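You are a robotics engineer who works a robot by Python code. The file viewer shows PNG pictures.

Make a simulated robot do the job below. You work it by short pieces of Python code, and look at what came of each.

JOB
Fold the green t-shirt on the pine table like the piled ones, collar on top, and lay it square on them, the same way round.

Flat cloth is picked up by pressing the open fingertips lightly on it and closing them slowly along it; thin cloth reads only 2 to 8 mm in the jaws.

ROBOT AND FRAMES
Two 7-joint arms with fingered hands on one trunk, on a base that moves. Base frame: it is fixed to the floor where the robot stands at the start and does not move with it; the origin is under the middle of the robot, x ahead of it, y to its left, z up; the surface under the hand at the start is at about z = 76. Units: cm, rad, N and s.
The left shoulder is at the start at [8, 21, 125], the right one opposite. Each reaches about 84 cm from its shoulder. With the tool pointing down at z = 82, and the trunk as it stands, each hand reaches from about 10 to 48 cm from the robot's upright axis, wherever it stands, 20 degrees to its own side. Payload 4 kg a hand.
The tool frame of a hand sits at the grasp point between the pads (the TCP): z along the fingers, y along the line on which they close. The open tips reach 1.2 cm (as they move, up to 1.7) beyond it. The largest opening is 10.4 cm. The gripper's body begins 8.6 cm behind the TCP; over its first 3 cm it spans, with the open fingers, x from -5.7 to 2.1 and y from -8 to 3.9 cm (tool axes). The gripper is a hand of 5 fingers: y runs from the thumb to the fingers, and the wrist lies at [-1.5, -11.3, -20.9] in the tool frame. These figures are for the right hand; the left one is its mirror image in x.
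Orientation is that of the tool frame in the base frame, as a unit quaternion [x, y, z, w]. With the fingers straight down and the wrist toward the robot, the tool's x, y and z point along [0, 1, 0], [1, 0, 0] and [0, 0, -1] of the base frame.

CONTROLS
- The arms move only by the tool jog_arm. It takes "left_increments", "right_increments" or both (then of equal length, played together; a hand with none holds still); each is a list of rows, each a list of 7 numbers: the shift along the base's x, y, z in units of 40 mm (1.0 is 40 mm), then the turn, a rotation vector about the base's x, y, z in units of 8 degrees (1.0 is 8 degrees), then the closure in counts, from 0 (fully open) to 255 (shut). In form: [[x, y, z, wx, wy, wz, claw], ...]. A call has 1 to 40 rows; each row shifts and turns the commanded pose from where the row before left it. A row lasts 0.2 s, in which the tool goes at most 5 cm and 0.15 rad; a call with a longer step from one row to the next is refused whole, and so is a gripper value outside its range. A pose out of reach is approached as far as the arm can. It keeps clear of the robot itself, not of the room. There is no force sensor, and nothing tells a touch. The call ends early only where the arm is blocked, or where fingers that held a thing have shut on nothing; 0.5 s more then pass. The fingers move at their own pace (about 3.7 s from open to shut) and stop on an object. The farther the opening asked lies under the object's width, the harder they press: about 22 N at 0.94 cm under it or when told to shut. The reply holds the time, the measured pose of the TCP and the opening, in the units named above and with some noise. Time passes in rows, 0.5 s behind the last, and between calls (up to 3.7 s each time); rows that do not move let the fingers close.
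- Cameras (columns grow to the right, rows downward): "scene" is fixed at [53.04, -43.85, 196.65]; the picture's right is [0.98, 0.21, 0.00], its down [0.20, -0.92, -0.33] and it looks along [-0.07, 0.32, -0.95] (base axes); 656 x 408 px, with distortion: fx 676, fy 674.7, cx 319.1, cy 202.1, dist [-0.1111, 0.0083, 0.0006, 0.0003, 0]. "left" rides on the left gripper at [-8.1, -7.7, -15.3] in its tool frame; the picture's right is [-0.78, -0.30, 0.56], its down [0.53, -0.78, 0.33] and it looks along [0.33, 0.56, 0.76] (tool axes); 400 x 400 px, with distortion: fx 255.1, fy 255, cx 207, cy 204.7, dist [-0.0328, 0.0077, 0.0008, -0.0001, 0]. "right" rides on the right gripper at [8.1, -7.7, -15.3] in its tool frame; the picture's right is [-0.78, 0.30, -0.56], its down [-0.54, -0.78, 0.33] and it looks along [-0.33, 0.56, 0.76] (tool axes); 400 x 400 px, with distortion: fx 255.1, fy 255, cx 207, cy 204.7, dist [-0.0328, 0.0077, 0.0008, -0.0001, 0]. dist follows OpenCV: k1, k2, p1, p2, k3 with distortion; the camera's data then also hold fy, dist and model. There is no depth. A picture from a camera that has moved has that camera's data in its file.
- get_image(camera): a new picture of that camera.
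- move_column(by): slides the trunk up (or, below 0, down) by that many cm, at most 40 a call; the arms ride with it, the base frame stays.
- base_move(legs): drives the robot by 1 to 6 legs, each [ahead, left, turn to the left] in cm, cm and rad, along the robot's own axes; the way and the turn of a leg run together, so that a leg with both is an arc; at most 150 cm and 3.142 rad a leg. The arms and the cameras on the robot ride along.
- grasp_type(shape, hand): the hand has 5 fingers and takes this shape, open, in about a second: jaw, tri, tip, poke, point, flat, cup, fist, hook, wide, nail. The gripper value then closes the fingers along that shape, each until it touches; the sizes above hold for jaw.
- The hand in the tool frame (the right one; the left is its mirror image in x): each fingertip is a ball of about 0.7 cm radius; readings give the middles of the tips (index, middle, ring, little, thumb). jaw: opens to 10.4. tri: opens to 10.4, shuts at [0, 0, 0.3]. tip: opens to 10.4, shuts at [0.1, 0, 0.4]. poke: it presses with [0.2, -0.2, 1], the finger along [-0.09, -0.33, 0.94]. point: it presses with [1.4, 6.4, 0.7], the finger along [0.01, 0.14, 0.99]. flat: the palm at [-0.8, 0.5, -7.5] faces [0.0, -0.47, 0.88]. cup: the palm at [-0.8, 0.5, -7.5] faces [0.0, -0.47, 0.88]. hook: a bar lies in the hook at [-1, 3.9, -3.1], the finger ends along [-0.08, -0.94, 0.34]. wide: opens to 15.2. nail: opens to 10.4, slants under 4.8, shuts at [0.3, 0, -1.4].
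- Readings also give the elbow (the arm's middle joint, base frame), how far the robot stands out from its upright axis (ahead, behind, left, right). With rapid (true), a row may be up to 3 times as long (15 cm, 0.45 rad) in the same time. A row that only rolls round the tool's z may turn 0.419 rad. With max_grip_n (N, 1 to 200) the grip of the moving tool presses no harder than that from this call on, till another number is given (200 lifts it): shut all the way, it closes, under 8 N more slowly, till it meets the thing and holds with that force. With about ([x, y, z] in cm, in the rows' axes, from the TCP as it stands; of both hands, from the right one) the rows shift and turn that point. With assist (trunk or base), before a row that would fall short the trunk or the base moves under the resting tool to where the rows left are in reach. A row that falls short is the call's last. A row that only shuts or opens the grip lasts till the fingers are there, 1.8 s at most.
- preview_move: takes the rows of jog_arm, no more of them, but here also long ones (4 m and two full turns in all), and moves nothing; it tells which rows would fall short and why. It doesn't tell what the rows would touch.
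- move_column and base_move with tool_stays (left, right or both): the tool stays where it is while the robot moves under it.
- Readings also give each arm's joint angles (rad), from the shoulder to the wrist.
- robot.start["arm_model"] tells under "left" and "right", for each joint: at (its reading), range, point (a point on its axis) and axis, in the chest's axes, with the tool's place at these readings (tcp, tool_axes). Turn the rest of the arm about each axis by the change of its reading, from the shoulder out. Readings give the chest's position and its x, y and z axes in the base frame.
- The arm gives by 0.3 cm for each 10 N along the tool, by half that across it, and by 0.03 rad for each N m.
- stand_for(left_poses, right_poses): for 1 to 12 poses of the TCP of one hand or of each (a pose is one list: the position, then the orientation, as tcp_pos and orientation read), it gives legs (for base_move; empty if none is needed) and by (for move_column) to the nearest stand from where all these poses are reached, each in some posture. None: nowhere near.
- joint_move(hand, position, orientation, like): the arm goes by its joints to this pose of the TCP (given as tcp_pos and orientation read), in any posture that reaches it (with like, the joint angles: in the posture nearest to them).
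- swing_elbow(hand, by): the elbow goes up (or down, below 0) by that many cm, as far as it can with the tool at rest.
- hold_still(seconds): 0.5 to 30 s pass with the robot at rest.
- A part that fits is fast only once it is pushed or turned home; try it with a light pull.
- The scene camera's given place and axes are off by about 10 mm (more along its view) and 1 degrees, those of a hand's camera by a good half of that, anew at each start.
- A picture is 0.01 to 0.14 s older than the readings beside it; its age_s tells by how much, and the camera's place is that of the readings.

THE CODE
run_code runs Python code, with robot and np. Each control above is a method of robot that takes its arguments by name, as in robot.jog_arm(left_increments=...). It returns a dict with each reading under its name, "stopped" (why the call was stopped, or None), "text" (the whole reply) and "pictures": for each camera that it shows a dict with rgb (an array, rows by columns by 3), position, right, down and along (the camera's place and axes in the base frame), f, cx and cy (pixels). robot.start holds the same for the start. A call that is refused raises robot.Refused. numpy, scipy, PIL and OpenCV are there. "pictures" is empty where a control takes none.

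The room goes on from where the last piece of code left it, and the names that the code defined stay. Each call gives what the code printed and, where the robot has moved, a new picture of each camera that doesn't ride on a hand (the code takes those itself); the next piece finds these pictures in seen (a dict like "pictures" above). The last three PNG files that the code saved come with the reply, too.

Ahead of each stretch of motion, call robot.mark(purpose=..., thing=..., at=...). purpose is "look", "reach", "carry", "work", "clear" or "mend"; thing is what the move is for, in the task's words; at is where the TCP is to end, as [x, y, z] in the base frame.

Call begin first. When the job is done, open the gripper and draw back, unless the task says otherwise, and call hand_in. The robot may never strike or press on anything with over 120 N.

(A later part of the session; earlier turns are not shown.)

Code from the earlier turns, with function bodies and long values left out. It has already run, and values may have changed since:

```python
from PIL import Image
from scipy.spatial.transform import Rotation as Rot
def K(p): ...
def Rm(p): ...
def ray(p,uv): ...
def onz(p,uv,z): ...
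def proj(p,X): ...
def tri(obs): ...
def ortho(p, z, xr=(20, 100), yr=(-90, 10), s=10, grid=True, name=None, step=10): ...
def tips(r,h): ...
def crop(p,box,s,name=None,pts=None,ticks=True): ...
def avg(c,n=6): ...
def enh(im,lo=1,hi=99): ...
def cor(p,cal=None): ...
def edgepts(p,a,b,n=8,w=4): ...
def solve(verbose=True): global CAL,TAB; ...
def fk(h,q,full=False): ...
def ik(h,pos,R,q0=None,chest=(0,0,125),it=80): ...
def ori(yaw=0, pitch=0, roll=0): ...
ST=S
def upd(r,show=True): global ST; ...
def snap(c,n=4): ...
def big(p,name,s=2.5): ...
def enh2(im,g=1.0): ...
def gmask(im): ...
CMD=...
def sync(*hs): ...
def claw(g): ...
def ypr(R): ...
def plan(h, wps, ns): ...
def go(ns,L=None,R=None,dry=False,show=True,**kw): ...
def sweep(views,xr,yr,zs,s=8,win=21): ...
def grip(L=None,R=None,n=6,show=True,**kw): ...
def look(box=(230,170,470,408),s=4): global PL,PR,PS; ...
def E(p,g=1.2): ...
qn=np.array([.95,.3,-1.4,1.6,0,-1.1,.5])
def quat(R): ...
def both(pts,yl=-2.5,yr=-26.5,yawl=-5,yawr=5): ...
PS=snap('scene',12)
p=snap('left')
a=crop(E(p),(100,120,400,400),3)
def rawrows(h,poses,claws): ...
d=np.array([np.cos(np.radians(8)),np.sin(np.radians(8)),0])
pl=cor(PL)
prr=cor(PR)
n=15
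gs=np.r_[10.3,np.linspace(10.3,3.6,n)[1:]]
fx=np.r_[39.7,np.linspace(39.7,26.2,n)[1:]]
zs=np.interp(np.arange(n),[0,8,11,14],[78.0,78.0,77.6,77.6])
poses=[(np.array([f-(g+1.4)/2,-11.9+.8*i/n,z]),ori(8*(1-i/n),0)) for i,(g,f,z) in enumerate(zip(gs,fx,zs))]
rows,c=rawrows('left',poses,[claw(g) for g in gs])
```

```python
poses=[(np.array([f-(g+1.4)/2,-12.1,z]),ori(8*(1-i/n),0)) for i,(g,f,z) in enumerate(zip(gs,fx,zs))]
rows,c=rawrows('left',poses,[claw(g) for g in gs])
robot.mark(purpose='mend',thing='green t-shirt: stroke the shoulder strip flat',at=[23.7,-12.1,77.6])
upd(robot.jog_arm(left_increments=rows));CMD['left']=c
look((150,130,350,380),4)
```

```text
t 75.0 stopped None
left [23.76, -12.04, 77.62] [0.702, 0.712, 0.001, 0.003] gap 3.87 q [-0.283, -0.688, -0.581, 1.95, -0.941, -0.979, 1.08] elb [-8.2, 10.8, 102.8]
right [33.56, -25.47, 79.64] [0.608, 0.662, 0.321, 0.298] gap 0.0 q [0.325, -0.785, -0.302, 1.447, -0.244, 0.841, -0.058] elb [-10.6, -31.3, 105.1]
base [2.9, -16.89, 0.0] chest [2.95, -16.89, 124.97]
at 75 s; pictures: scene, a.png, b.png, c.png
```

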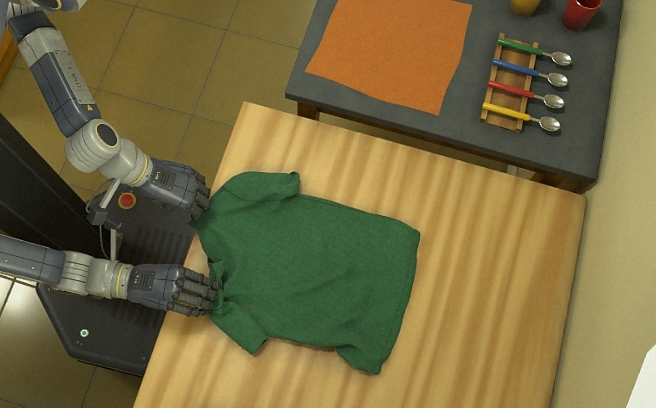

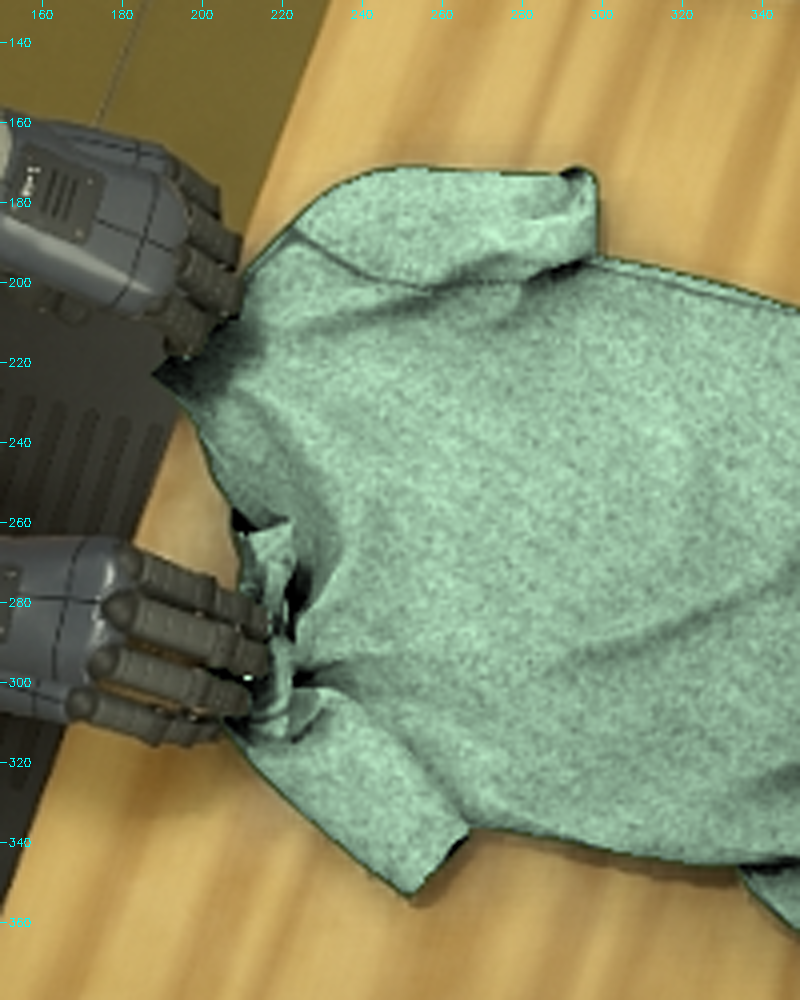

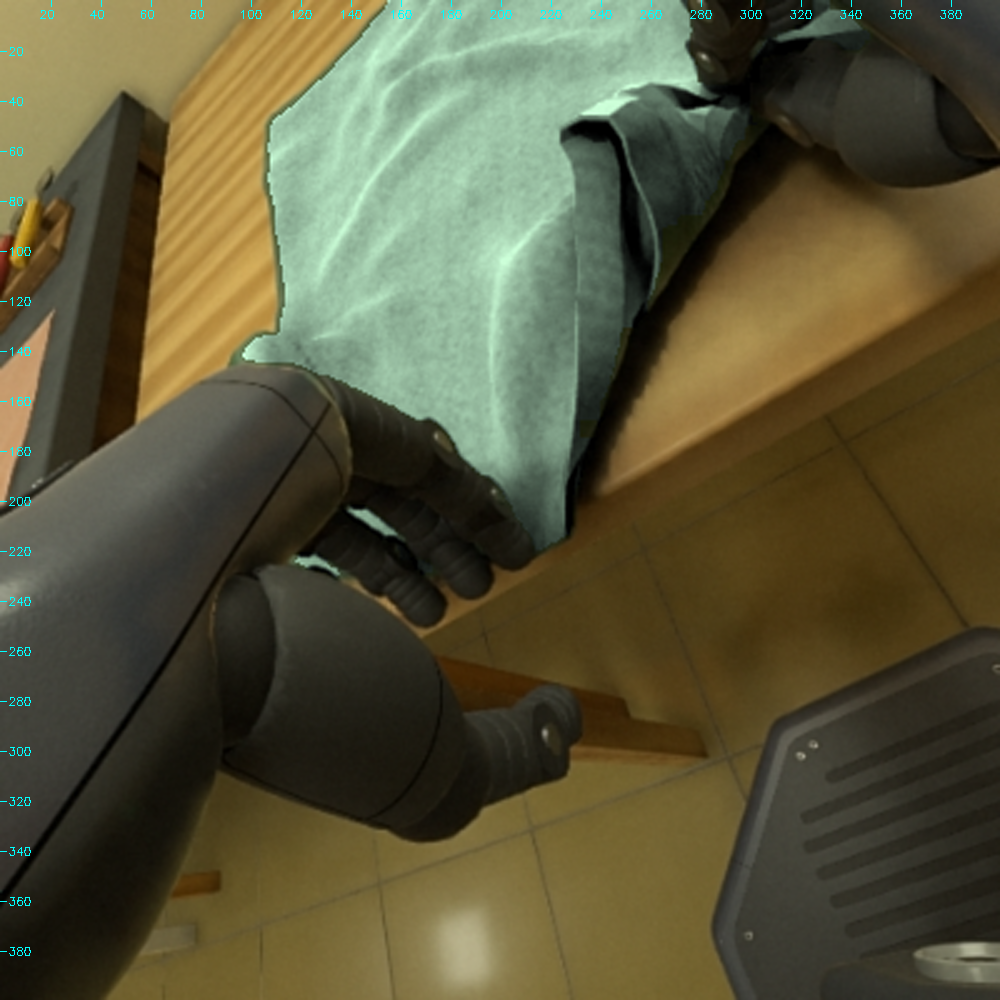

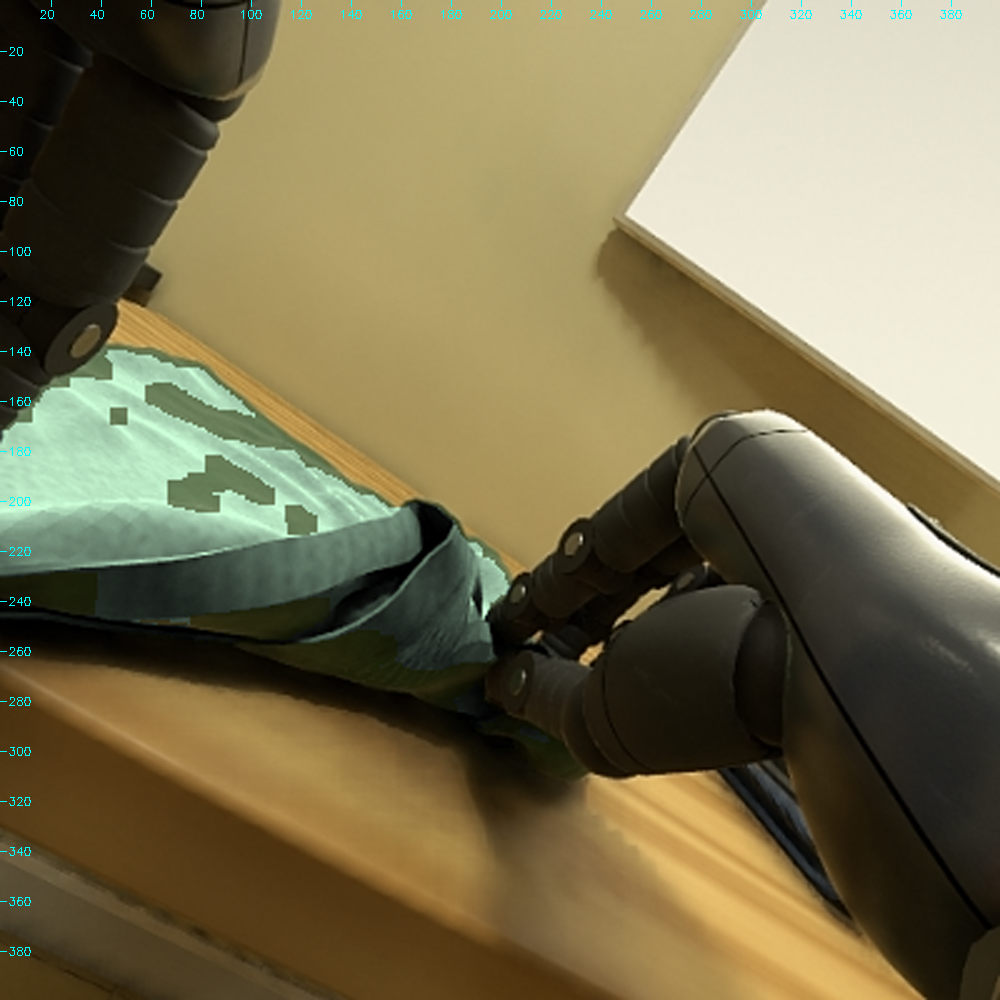

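```python
def ikm(h,pos,o,ch,seeds=None):
    best=None
    for q0 in seeds or [qn,[.3,.7,-1.1,1.3,.2,-1.1,.7],[.9,1.2,-1.5,1.2,.2,-.8,-.5],[.2,-.7,-.3,1.9,0,-.5,0]]:
        r=ik(h,pos,ori(*o),q0,ch)
        if best is None or r[1]<best[1]-.05: best=r
    return best
for cz in [125,118,112]:
    ch=np.array([3,-16.9,cz]);print('chest',cz)
    for h,pos,o in [('left',(63,-5.5,77.1),(-70,0)),('left',(63,-13,78),(-70,-20)),('left',(62,-31,77.1),(-70,0)),('left',(62,-31,77.1),(-55,0)),('left',(62,-22,78),(-70,-15)),('right',(35,-2,77.1),(85,0)),('right',(35,-16,78),(85,25)),('right',(35,-33,77.1),(85,0)),('right',(35,-19,78),(85,-20)),('right',(29,-25,77.1),(45,0))]:
        q,e,el=ikm(h,pos,o,ch);print(h,pos,o,round(e,2),q,el.round())
```

```text
chest 125
left (63, -5.5, 77.1) (-70, 0) 0.01 [ 0.33  0.96 -1.25  0.55  1.65 -0.94 -1.32] [ 33.  14. 107.]
left (63, -13, 78) (-70, -20) 0.01 [-0.12  1.11 -1.16  0.25  1.32 -1.04 -0.96] [ 37.   3. 111.]
left (62, -31, 77.1) (-70, 0) 0.7 [-0.43  1.08 -1.03  0.07  1.65 -0.7  -1.14] [ 35.  -5. 110.]
left (62, -31, 77.1) (-55, 0) 0.02 [-0.36  1.03 -1.11  0.27  1.36 -0.58 -0.58] [ 35.  -3. 109.]
left (62, -22, 78) (-70, -15) 0.03 [-0.33  1.13 -1.09  0.11  1.38 -0.93 -0.95] [ 37.  -3. 111.]
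right (35, -2, 77.1) (85, 0) 0.0 [ 0.12  0.5  -1.35  1.37  0.74 -0.89 -0.42] [ 24. -41.  99.]
right (35, -16, 78) (85, 25) 0.02 [ 1.18  0.69 -2.17  1.52  1.92 -0.58 -1.59] [ 17. -57. 103.]
right (35, -33, 77.1) (85, 0) 0.0 [ 1.48  0.82 -2.09  1.67  1.37 -0.96 -1.23] [ 11. -61. 105.]
right (35, -19, 78) (85, -20) 0.03 [ 0.67  0.51 -1.66  1.65  0.65 -1.33 -0.49] [ 21. -49.  99.]
right (29, -25, 77.1) (45, 0) 0.0 [-0.46 -0.58  0.07  1.98  0.36 -0.82 -0.54] [ -6. -46. 101.]
chest 118
left (63, -5.5, 77.1) (-70, 0) 0.0 [ 0.44  1.02 -1.25  0.8   1.54 -1.05 -1.1 ] [ 33.  17. 102.]
left (63, -13, 78) (-70, -20) 0.01 [ 0.02  1.15 -1.18  0.56  1.23 -1.2  -0.78] [ 38.   7. 105.]
left (62, -31, 77.1) (-70, 0) 0.02 [-0.26  1.12 -1.11  0.41  1.45 -0.82 -0.82] [ 37.  -1. 104.]
left (62, -31, 77.1) (-55, 0) 0.01 [-0.2   1.06 -1.15  0.61  1.13 -0.74 -0.29] [ 36.   1. 103.]
left (62, -22, 78) (-70, -15) 0.03 [-0.15  1.16 -1.14  0.49  1.25 -1.09 -0.7 ] [ 38.   2. 105.]
right (35, -2, 77.1) (85, 0) 0.03 [ 0.12  0.58 -1.32  1.55  0.74 -1.07 -0.29] [ 27. -42.  93.]
right (35, -16, 78) (85, 25) 0.01 [ 1.2   0.79 -2.11  1.75  1.73 -0.61 -1.26] [ 17. -59.  98.]
right (35, -33, 77.1) (85, 0) 0.01 [ 1.52  0.83 -1.94  1.86  1.33 -1.17 -1.1 ] [ 10. -60.  98.]
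right (35, -19, 78) (85, -20) 0.01 [ 0.58  0.6  -1.52  1.81  0.73 -1.52 -0.39] [ 24. -49.  93.]
right (29, -25, 77.1) (45, 0) 0.0 [-0.4  -0.57  0.05  2.21  0.32 -1.06 -0.49] [ -6. -45.  94.]
chest 112
left (63, -5.5, 77.1) (-70, 0) 0.01 [ 0.48  1.08 -1.2   0.94  1.49 -1.15 -0.97] [33. 18. 97.]
left (63, -13, 78) (-70, -20) 0.0 [ 0.07  1.22 -1.14  0.69  1.22 -1.32 -0.7 ] [ 38.   8. 101.]
left (62, -31, 77.1) (-70, 0) 0.0 [-0.18  1.17 -1.1   0.6   1.34 -0.94 -0.65] [38.  1. 99.]
left (62, -31, 77.1) (-55, 0) 0.03 [-0.15  1.12 -1.11  0.76  1.05 -0.89 -0.18] [37.  2. 98.]
left (62, -22, 78) (-70, -15) 0.01 [-0.1   1.22 -1.11  0.63  1.22 -1.22 -0.61] [ 39.   3. 101.]
right (35, -2, 77.1) (85, 0) 0.01 [ 0.08  0.69 -1.26  1.67  0.8  -1.21 -0.19] [ 29. -41.  89.]
right (35, -16, 78) (85, 25) 0.0 [ 1.26  0.73 -1.96  1.91  1.52 -0.81 -1.02] [ 15. -58.  90.]
right (35, -33, 77.1) (85, 0) 0.0 [ 1.49  0.81 -1.75  1.99  1.35 -1.37 -0.99] [ 11. -60.  92.]
right (35, -19, 78) (85, -20) 0.01 [ 0.48  0.7  -1.37  1.91  0.84 -1.67 -0.29] [ 27. -48.  89.]
right (29, -25, 77.1) (45, 0) 0.01 [ 1.71  0.75 -2.47  2.39  0.31 -1.11  0.22] [  7. -59.  91.]
at 75 s; pictures: none, as the robot has not moved
```

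```python
mv=dict(ns=[4,5,8],L=[([25,-9,84],(-5,0),claw(4.4)),([35,-1,91],(-20,0)),([55,1,93],(-60,0))],R=[(None,),([33.5,-25.8,79.4],(4,35)),([33,-26.2,78.3],(0,5))])
r=go(**mv,dry=True)
if 'every row' in r['text']:
    robot.mark(purpose='work',thing='green t-shirt: set the right shoulder down',at=[33,-26.2,78.3])
    go(**mv)
    grip(R=claw(5),n=1)
    look((150,130,350,380),4)
```

```text
left rows 17 max step 3.45 cm 6.34 deg
right rows 17 max step 0.21 cm 4.7 deg
every row is in reach
left fingertips at the last pose, as now bent (base frame): [[55.8, -1.5, 92.6], [57.3, -0.6, 92.7], [58.6, 0.4, 93.0], [60.0, 0.9, 94.2], [53.8, 3.2, 92.8]]
right fingertips at the last pose, as now bent (base frame): [[33.4, -25.4, 77.9], [33.2, -27.2, 78.0], [32.9, -28.9, 78.3], [32.9, -30.3, 79.6], [32.0, -26.1, 78.0]]
t 81.5 stopped None
left [55.07, 1.08, 92.93] [0.966, 0.26, 0.0, 0.0] gap 4.47 q [-0.208, 0.634, 0.586, 1.473, 0.307, -1.857, -1.244] elb [26.8, -0.4, 99.9]
right [32.93, -26.14, 78.37] [0.705, 0.708, 0.029, 0.03] gap 0.0 q [-0.302, -0.56, -0.291, 1.965, 2.484, 0.846, -2.349] elb [-5.6, -43.7, 100.6]
base [2.9, -16.89, 0.0] chest [3.16, -16.91, 125.05]
left err [ 0.07  0.08 -0.07] ypr [-59.9  -0.    0. ]
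right err [-0.07  0.06  0.07] ypr [ 0.2  4.8 -0.1]
t 82.7 stopped None
left [55.07, 1.08, 92.93] [0.966, 0.26, 0.0, 0.0] gap 4.47 q [-0.208, 0.634, 0.586, 1.473, 0.307, -1.857, -1.244] elb [26.8, -0.4, 99.9]
right [32.91, -26.16, 78.33] [0.708, 0.705, 0.029, 0.03] gap 4.99 q [-0.297, -0.559, -0.298, 1.963, 2.475, 0.852, -2.337] elb [-5.6, -43.6, 100.6]
base [2.9, -16.89, 0.0] chest [3.16, -16.91, 125.05]
at 83 s; pictures: scene, a.png, b.png, c.png
```

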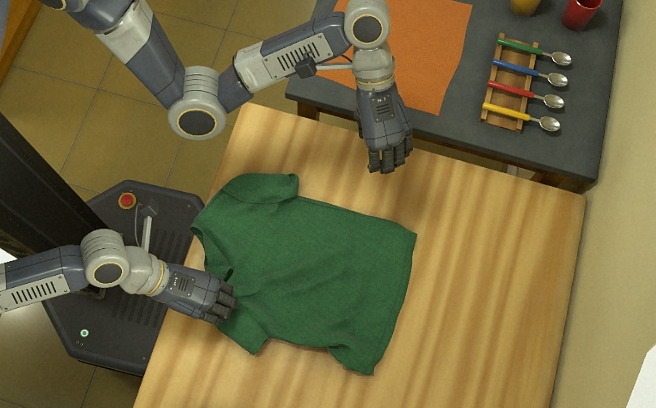

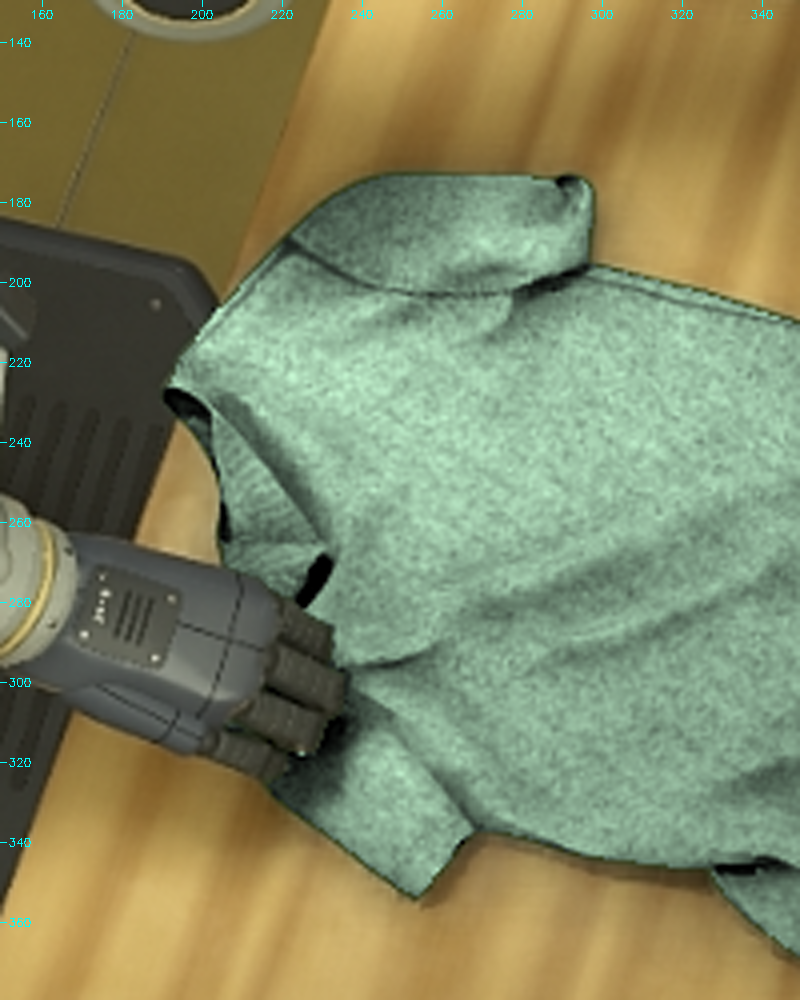

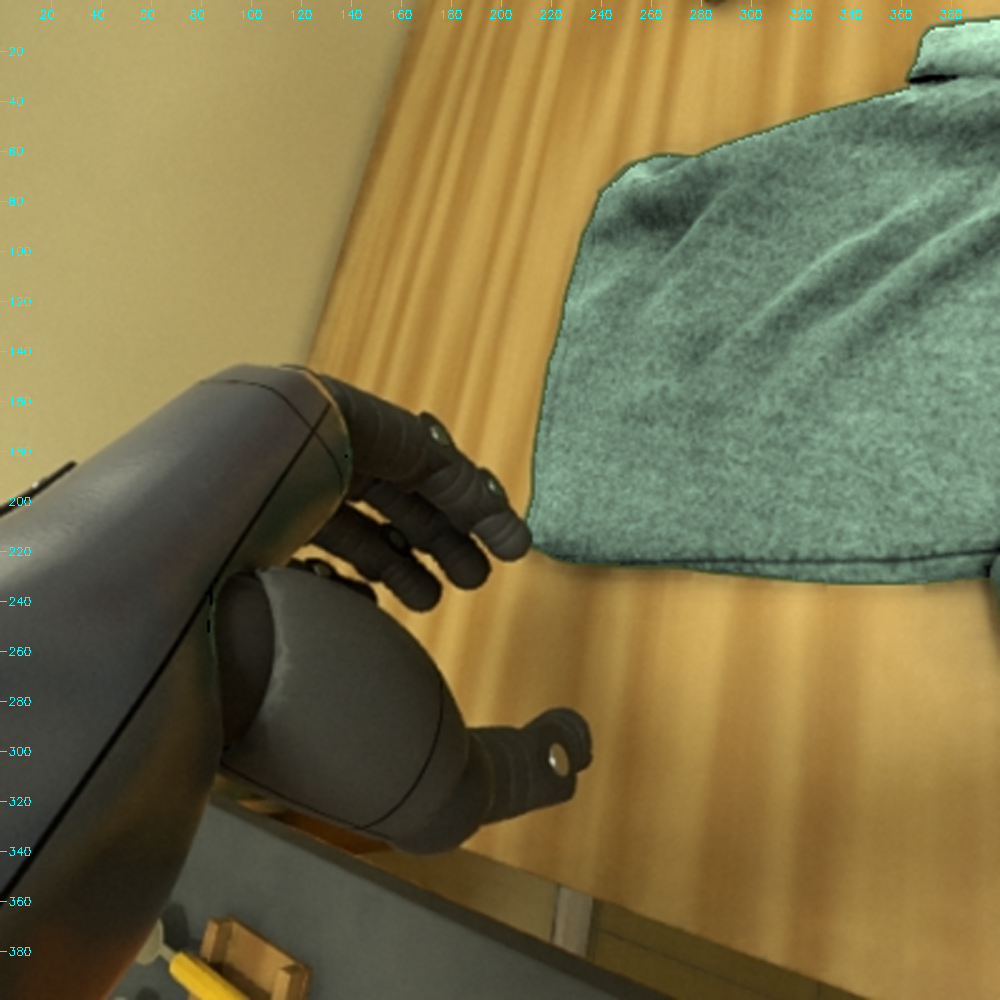

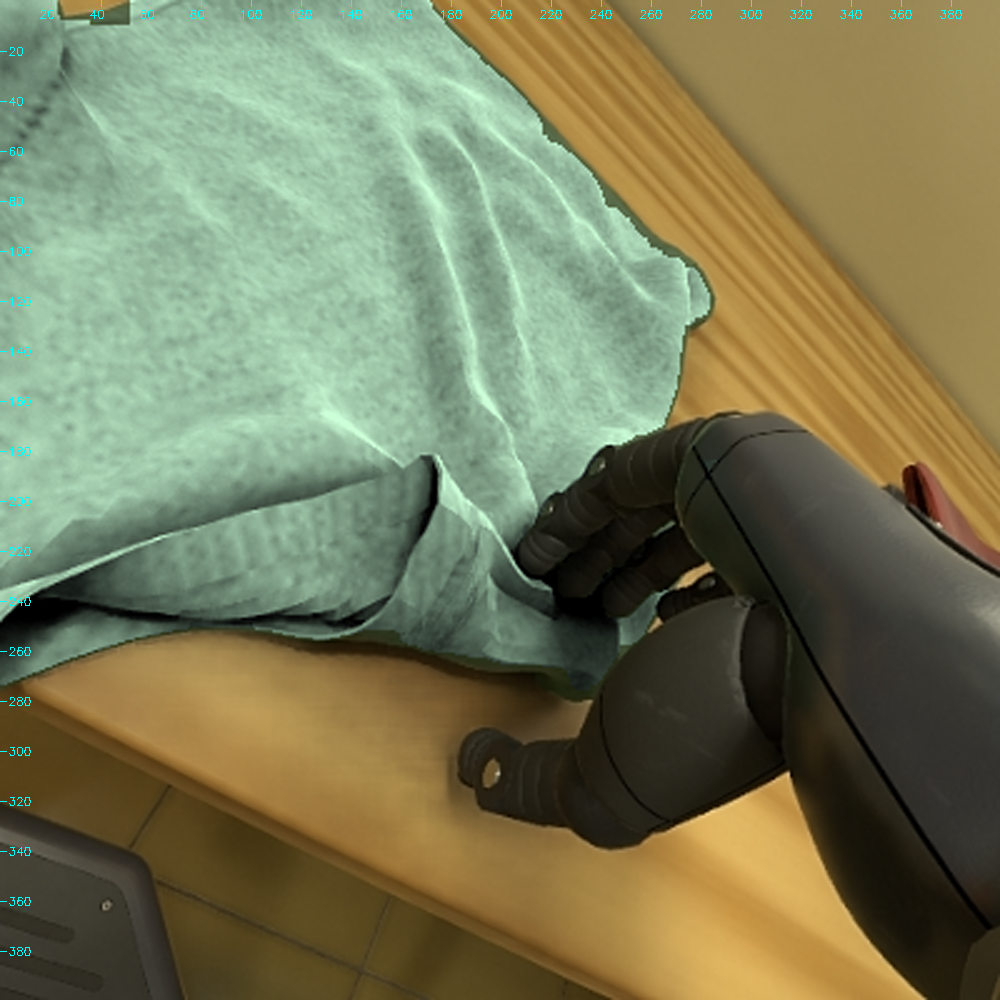

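```python
mv=dict(ns=[2,5,5],R=[([33.2,-24.7,78.1],(0,3)),([28.5,-24.7,77.9],(0,0)),([22.4,-26.3,77.6],(5,-3))])
r=go(**mv,dry=True)
if 'every row' in r['text']:
    robot.mark(purpose='mend',thing='green t-shirt: stroke the right shoulder flat',at=[22.4,-26.3,77.6])
    go(**mv)
    look((130,130,350,400),4)
```

```text
right rows 12 max step 1.55 cm 1.59 deg
every row is in reach
right fingertips at the last pose, as now bent (base frame): [[25.4, -25.3, 77.1], [25.6, -27.0, 77.1], [25.8, -28.6, 77.5], [26.1, -30.2, 78.7], [19.0, -26.5, 77.6]]
t 85.4 stopped None
left [55.01, 1.04, 92.95] [0.966, 0.26, 0.0, -0.001] gap 4.47 q [-0.209, 0.632, 0.586, 1.475, 0.307, -1.857, -1.243] elb [26.8, -0.4, 99.9]
right [22.37, -26.26, 77.72] [0.674, 0.738, -0.019, -0.017] gap 5.02 q [-0.408, -0.82, -0.347, 2.059, 2.41, 0.838, -2.265] elb [-10.1, -47.8, 106.0]
base [2.9, -16.89, 0.0] chest [3.13, -16.93, 125.05]
right err [-0.03  0.04  0.12] ypr [ 5.2 -2.9 -0. ]
at 85 s; pictures: scene, a.png, b.png, c.png
```

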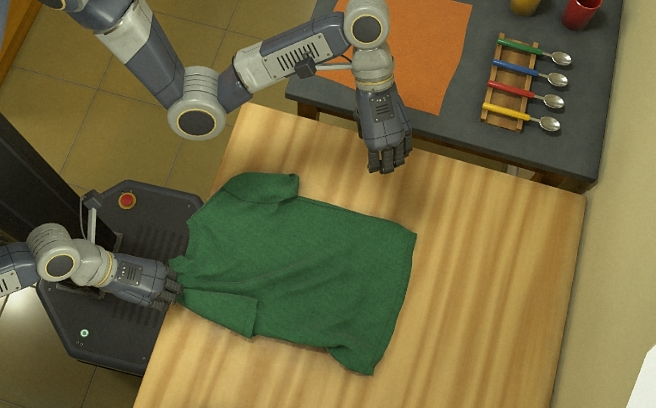

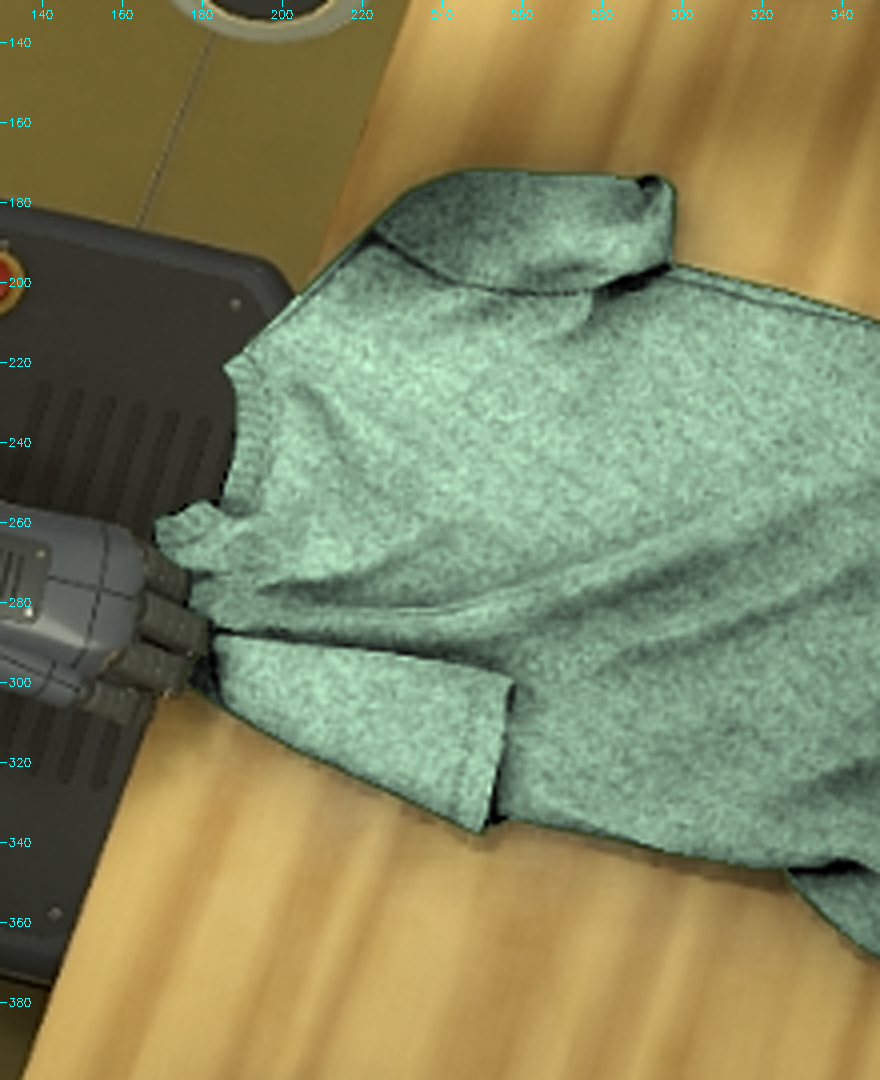

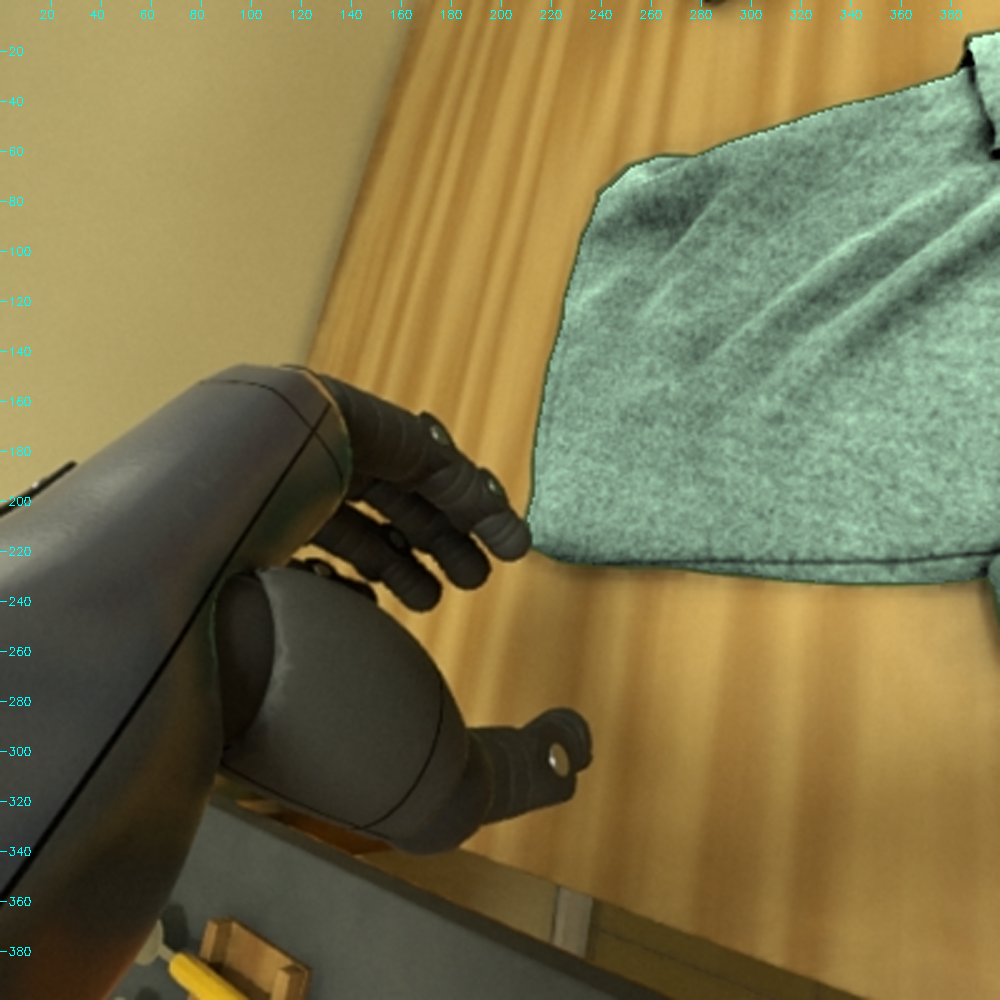

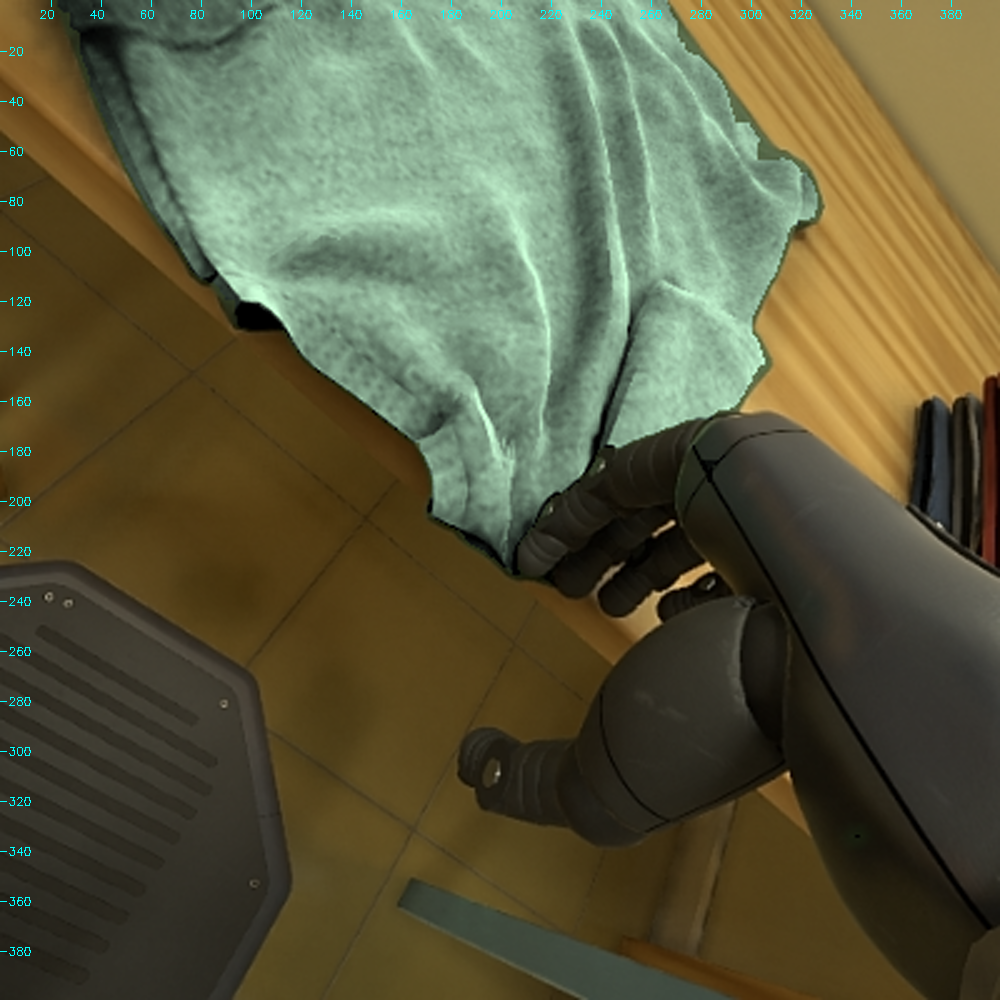

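```python
PS8=snap('scene',24);PR8=snap('right',12);PL8=snap('left',12)
ortho(E(cor(PS8)),76.8,(22,72),(-42,10),20,name='a.png',step=5)
a=ortho(E(cor(PS8)),77.5,(22,48),(-38,-12),32,step=2);b=ortho(E(cor(PR8)),77.5,(22,48),(-38,-12),32,step=2)
Image.fromarray(np.hstack([a,b])).save('b.png')
print(tri([(cor(PS8),(258,299)),(cor(PR8),(266,112)),(cor(PL8),(397,62))]),tri([(cor(PS8),(250,337)),(cor(PR8),(308,144)),(cor(PL8),(387,7))]))
crop(E(PL8),(330,0,400,90),9,'c.png')
```

```text
(array([ 41.9 , -25.11,  77.06]), [np.float64(0.18734129002761502), np.float64(0.28513348060896976), np.float64(0.18378536979733565)]) (array([ 42.2 , -32.02,  78.5 ]), [np.float64(0.10193749865147632), np.float64(0.4537282955763173), np.float64(0.49485169133502027)])
at 85 s; pictures: a.png, b.png, c.png
```

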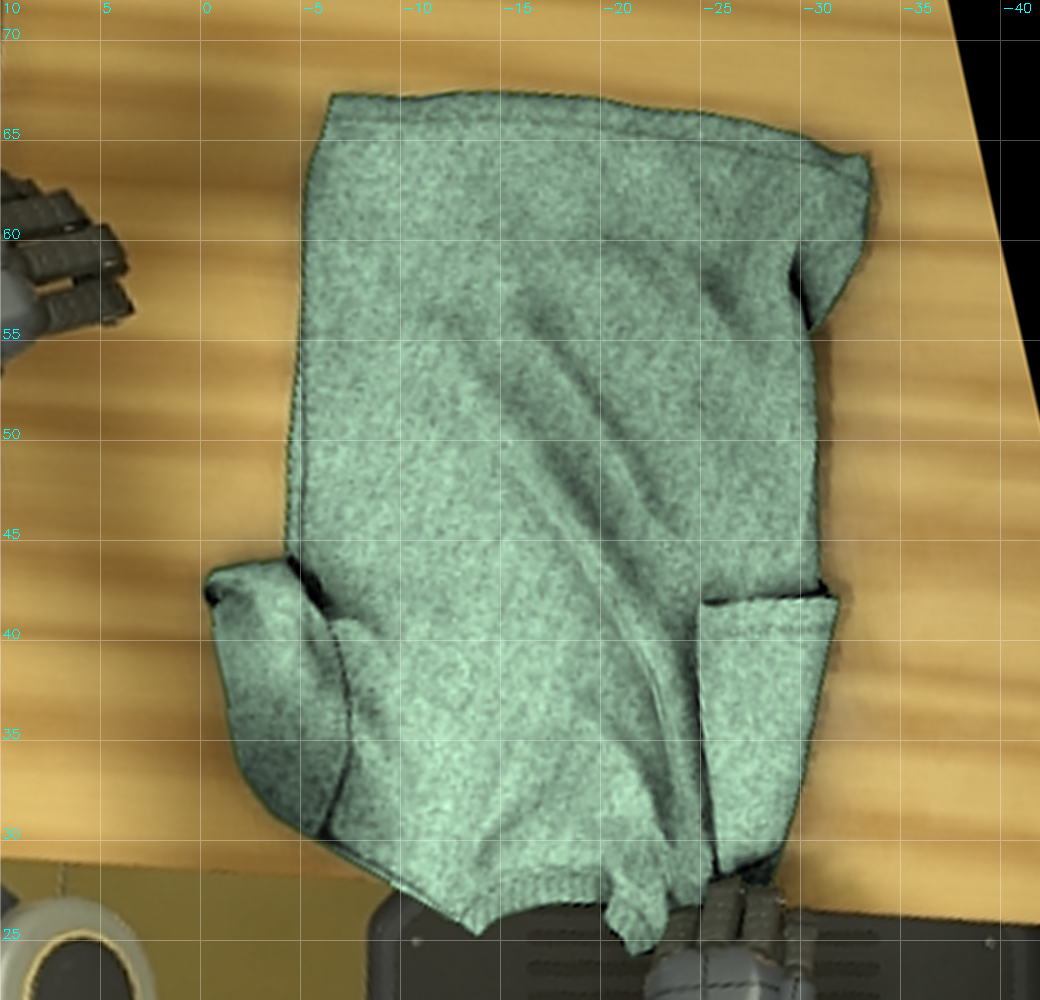

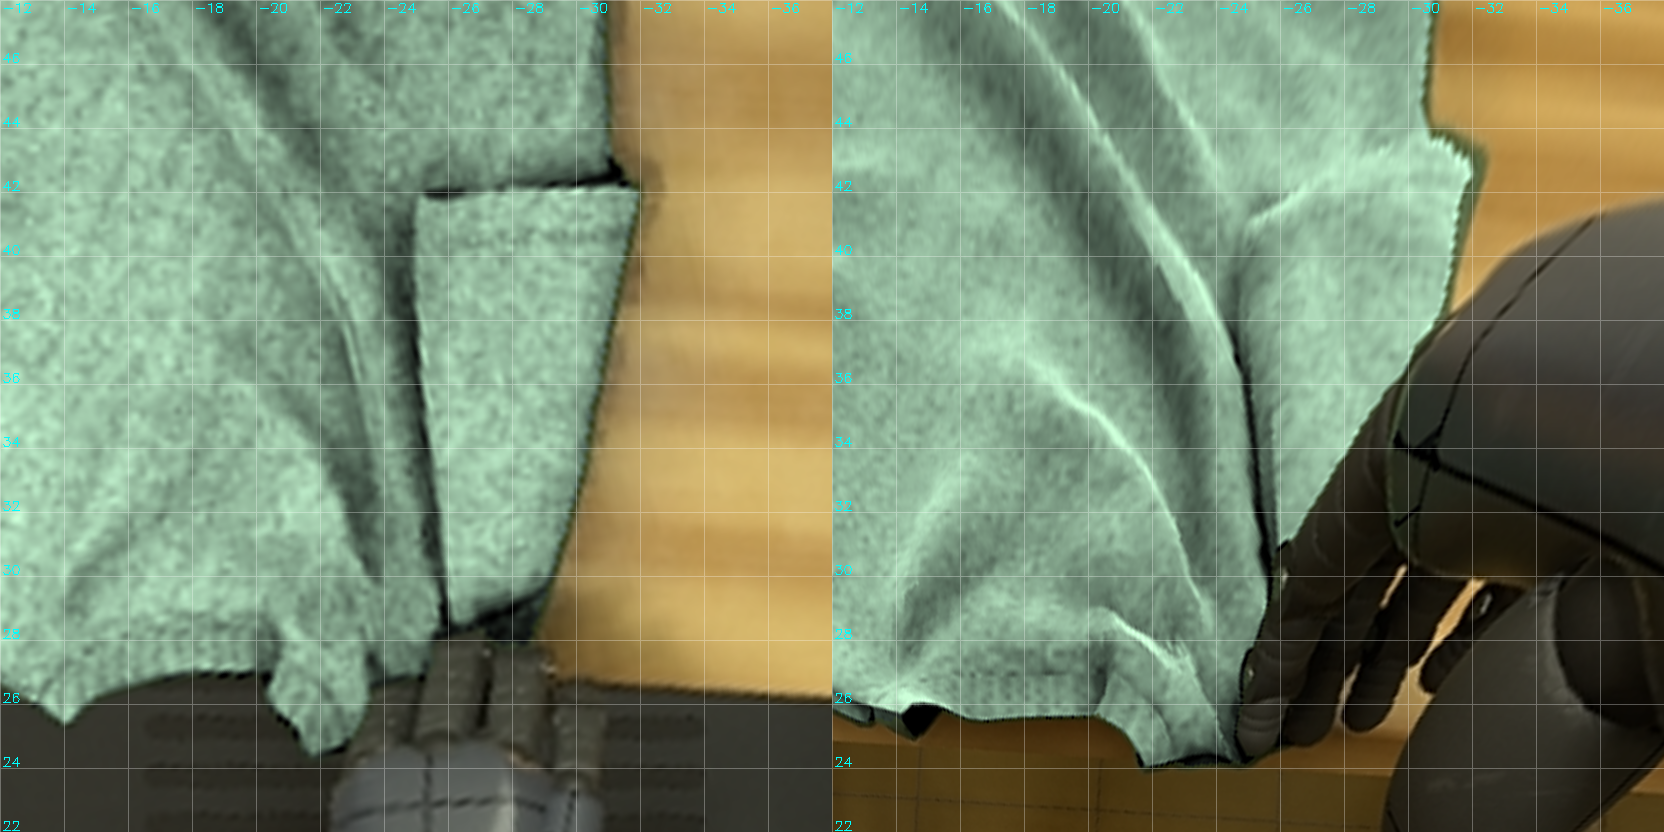

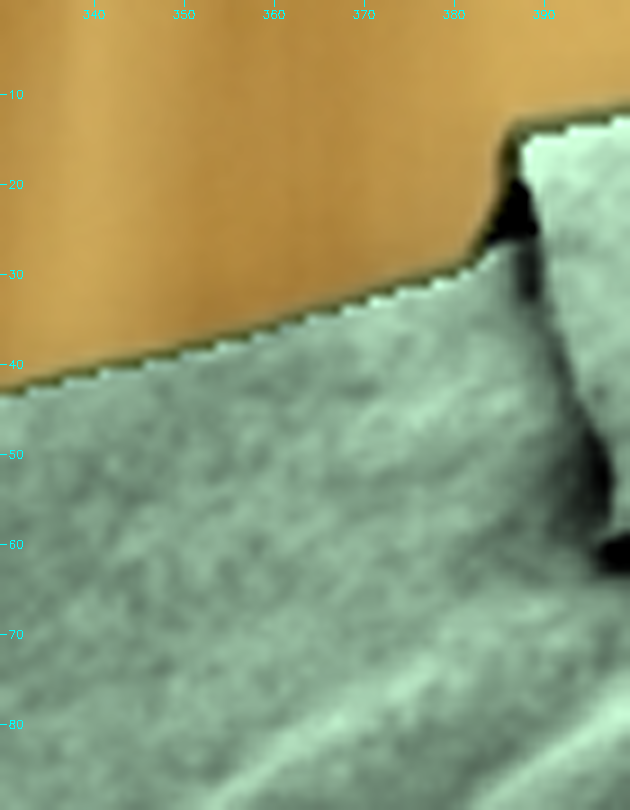

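```python
ch=np.array(ST['chest position'])
def jpath(h,q0,qg):
    for t in np.linspace(0,1,9):
        p,R,pts,_=fk(h,np.array(q0)+(qg-np.array(q0))*t,True);print(np.round(p+ch,1),np.round(ypr(R)),np.round(pts[3]+ch,1),np.round(pts[5]+ch,1))
q1,e,_=ik('right',[25,-28,90],ori(10,0),ST['right_joint angles'],ch);print(q1,e)
qgR,e,el=ik('right',[39,-27.5,88],ori(20,0),[.8,.4,-1.5,2,0.2,-1.3,.3],ch);print(qgR,e,el)
jpath('right',q1,qgR)
qgL,e,el=ik('left',[35.5,-9.5,88],ori(-40,0),[.8,.4,-1.5,2,0.5,-1.3,.0],ch);print(qgL,e,el)
jpath('left',ST['left_joint angles'],qgL)
```

```text
[-0.52 -0.83 -0.27  2.48  2.61  1.1  -2.57] 0.028264987361735845
[ 1.58  0.51 -2.18  2.16  0.16 -1.24  0.44] 0.0013525216624005263 [  9.1  -53.41  99.48]
[ 25. -28.  90.] [10.  0.  0.] [ -9.3 -49.9 106.3] [ 14.1 -31.5 110.9]
[ 35.3 -22.3  99.2] [-9. 24. 22.] [ -8.1 -43.8 102.6] [ 16.1 -28.5 111.9]
[ 41.5 -19.3 112.3] [-30.  42.  52.] [ -4.7 -39.1  99.4] [ 18.7 -26.4 113.4]
[ 41.5 -16.  124. ] [-47.  55.  85.] [  0.1 -36.5  97.1] [ 21.5 -25.4 115. ]
[ 38.  -10.8 129. ] [-50.  69. 104.] [  5.2 -36.6  95.6] [ 24.1 -25.2 116.1]
[ 35.7  -5.6 124.6] [17. 78. 48.] [  9.5 -39.2  95.1] [ 26.2 -25.8 116.2]
[ 36.9  -5.1 113. ] [53. 55. 13.] [ 11.9 -43.5  95.6] [ 28.  -27.1 115. ]
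[ 39.4 -12.7  99. ] [43. 26. 10.] [ 11.8 -48.7  97.1] [ 29.  -29.4 112.5]
[ 39.  -27.5  88. ] [20. -0. -0.] [  9.1 -53.4  99.5] [ 28.9 -32.8 108.9]
[ 1.58  0.55 -2.23  2.19  0.35 -1.17  0.14] 0.0016730803300843819 [  9.13  20.79 100.01]
[54.9  1.1 93.1] [-60.   0.   0.] [26.7 -0.3 99.9] [ 50.4  11.7 114. ]
[57.   5.1 96.4] [-51.  -5.  10.] [26.8  4.  99.6] [ 49.3  11.3 118. ]
[57.9  7.2 98.6] [-45.  -6.  19.] [26.   8.1 99.4] [ 47.8   9.9 120. ]
[57.6  7.7 99.1] [-40.  -6.  25.] [24.3 11.9 99.3] [ 45.9   7.9 119.9]
[56.   6.6 98. ] [-39.  -6.  28.] [22.  15.2 99.4] [ 43.5   5.9 118.2]
[53.1  4.2 95.3] [-39.  -5.  27.] [19.1 17.8 99.5] [ 40.5   4.  115.5]
[48.6  0.7 92. ] [-39.  -4.  22.] [15.9 19.6 99.7] [ 36.8   2.3 112.7]
[42.6 -3.9 89.2] [-40.  -2.  13.] [12.5 20.6 99.9] [ 32.4   0.6 110.3]
[35.5 -9.5 88. ] [-40.  -0.  -0.] [  9.1  20.8 100. ] [ 27.8  -1.1 108.9]
at 85 s; pictures: none, as the robot has not moved
```

```python
def dev(h,q0,qg):
    ps=np.array([fk(h,q0+(qg-q0)*t)[0] for t in np.linspace(0,1,15)])+ch
    a,b=ps[0],ps[-1];d=(b-a)/np.linalg.norm(b-a);t=np.clip((ps-a)@d,0,np.linalg.norm(b-a))
    return np.linalg.norm(ps-a-t[:,None]*d,axis=1).max(),ps[:,2].min(),ps[:,2].max()
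rng=np.random.default_rng(0)
for st,so in [([23,-27,83],(5,0)),([30,-27,84],(5,10)),([23,-27,83],(5,15))]:
    q1,e,_=ik('right',st,ori(*so),ST['right_joint angles'],ch);print('start',st,q1,round(e,2))
    for gp,gy in [([39,-27.5,84],(15,0)),([37,-27.5,85],(15,15))]:
        res=[]
        for k in range(14):
            s=np.array([rng.uniform(-1,1.8),rng.uniform(-.8,1.2),rng.uniform(-2.5,.3),2,0,-1.1,.3])
            qg,e,el=ik('right',gp,ori(*gy),s,ch)
            if e<.1 and qg[5]<0: res.append((dev('right',q1,qg),qg,el))
        res.sort(key=lambda r:r[0][0])
        for r_ in res[:2]: print('  ',gp,np.round(r_[0],1),r_[1],r_[2].round())
```

```text
start [23, -27, 83] [-0.43 -0.89 -0.36  2.23  2.39  0.89 -2.31] 0.0
   [39, -27.5, 84] [12.  83.  95.1] [ 1.41 -0.96 -0.89  2.06 -0.12 -1.03 -1.12] [  5. -13. 109.]
   [39, -27.5, 84] [19.2 83.  98.4] [-0.73 -0.31  0.31  2.06 -0.02 -1.13  0.2 ] [  2. -45.  97.]
   [37, -27.5, 85] [ 8.3 83.  93.1] [ 1.21 -1.02 -0.54  2.13  0.5  -0.9  -1.5 ] [  1. -13. 111.]
   [37, -27.5, 85] [11.3 83.  95.6] [ 0.66 -0.77 -0.47  2.13  0.33 -0.7  -0.87] [ -7. -25. 105.]
start [30, -27, 84] [-0.43 -0.76 -0.25  2.18  2.39  0.79 -2.31] 0.0
   [39, -27.5, 84] [ 9.8 84.  93.5] [ 1.47 -1.02 -0.88  2.06 -0.12 -1.02 -1.2 ] [  7. -12. 110.]
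   [39, -27.5, 84] [17.7 84.  98.8] [ 0.94 -0.57 -0.85  2.06 -0.1  -1.09 -0.54] [ -0. -25. 100.]
   [37, -27.5, 85] [ 9.8 84.  94.2] [ 0.93 -0.88 -0.53  2.13  0.44 -0.78 -1.18] [ -4. -19. 107.]
   [37, -27.5, 85] [10.3 84.  94.7] [ 0.84 -0.84 -0.51  2.13  0.41 -0.75 -1.08] [ -6. -21. 106.]
start [23, -27, 83] [-0.31 -1.08 -0.39  2.1   1.69  0.53 -1.75] 0.01
   [39, -27.5, 84] [13.5 83.  90. ] [-0.41 -0.29  0.06  2.06 -0.04 -1.13  0.09] [  1. -42.  97.]
   [39, -27.5, 84] [13.5 83.  91.1] [ 1.27 -0.83 -0.9   2.06 -0.12 -1.05 -0.92] [  3. -16. 106.]
   [37, -27.5, 85] [ 6.4 83.  88.9] [ 1.12 -0.97 -0.54  2.13  0.49 -0.86 -1.4 ] [ -1. -15. 110.]
   [37, -27.5, 85] [ 7.  83.  89.4] [ 0.99 -0.91 -0.54  2.13  0.46 -0.81 -1.26] [ -4. -18. 108.]
at 85 s; pictures: none, as the robot has not moved
```

```python
def jm(h,pos,o,seed):
    qg,e,el=ik(h,pos,ori(*o),seed,ST['chest position'])
    r=upd(robot.joint_move(hand=h,position=[float(v) for v in pos],orientation=quat(ori(*o)),like=[float(v) for v in qg]))
    CMD[h]['p']=np.array(pos,float);CMD[h]['R']=ori(*o)
    if r['stopped']: print(r['text']);sync(h)
robot.mark(purpose='reach',thing='right sleeve of the green t-shirt',at=[39,-28,77.3])
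go(ns=[4],R=[([22.3,-27.3,84],(5,15),claw(3.6))],show=False)
jm('right',[39,-28,85.5],(20,0),[-.3,-.28,0,2.06,0,-1.13,.05])
PS9=snap('scene',12);PR9=snap('right',12)
crop(E(PR9),(0,0,400,400),2.5,'a.png')
```

```text
t 90.6 stopped None
left [55.01, 1.05, 92.95] [0.966, 0.26, 0.0, 0.0] gap 4.47 q [-0.209, 0.632, 0.586, 1.478, 0.309, -1.859, -1.243] elb [26.7, -0.4, 99.8]
right [39.03, -27.95, 85.47] [0.574, 0.819, 0.0, 0.002] gap 3.74 q [-0.291, -0.279, 0.023, 2.112, 0.054, -1.183, -0.082] elb [1.2, -40.8, 96.8]
base [2.9, -16.89, 0.0] chest [3.2, -16.92, 125.02]
at 91 s; pictures: scene, a.png
```

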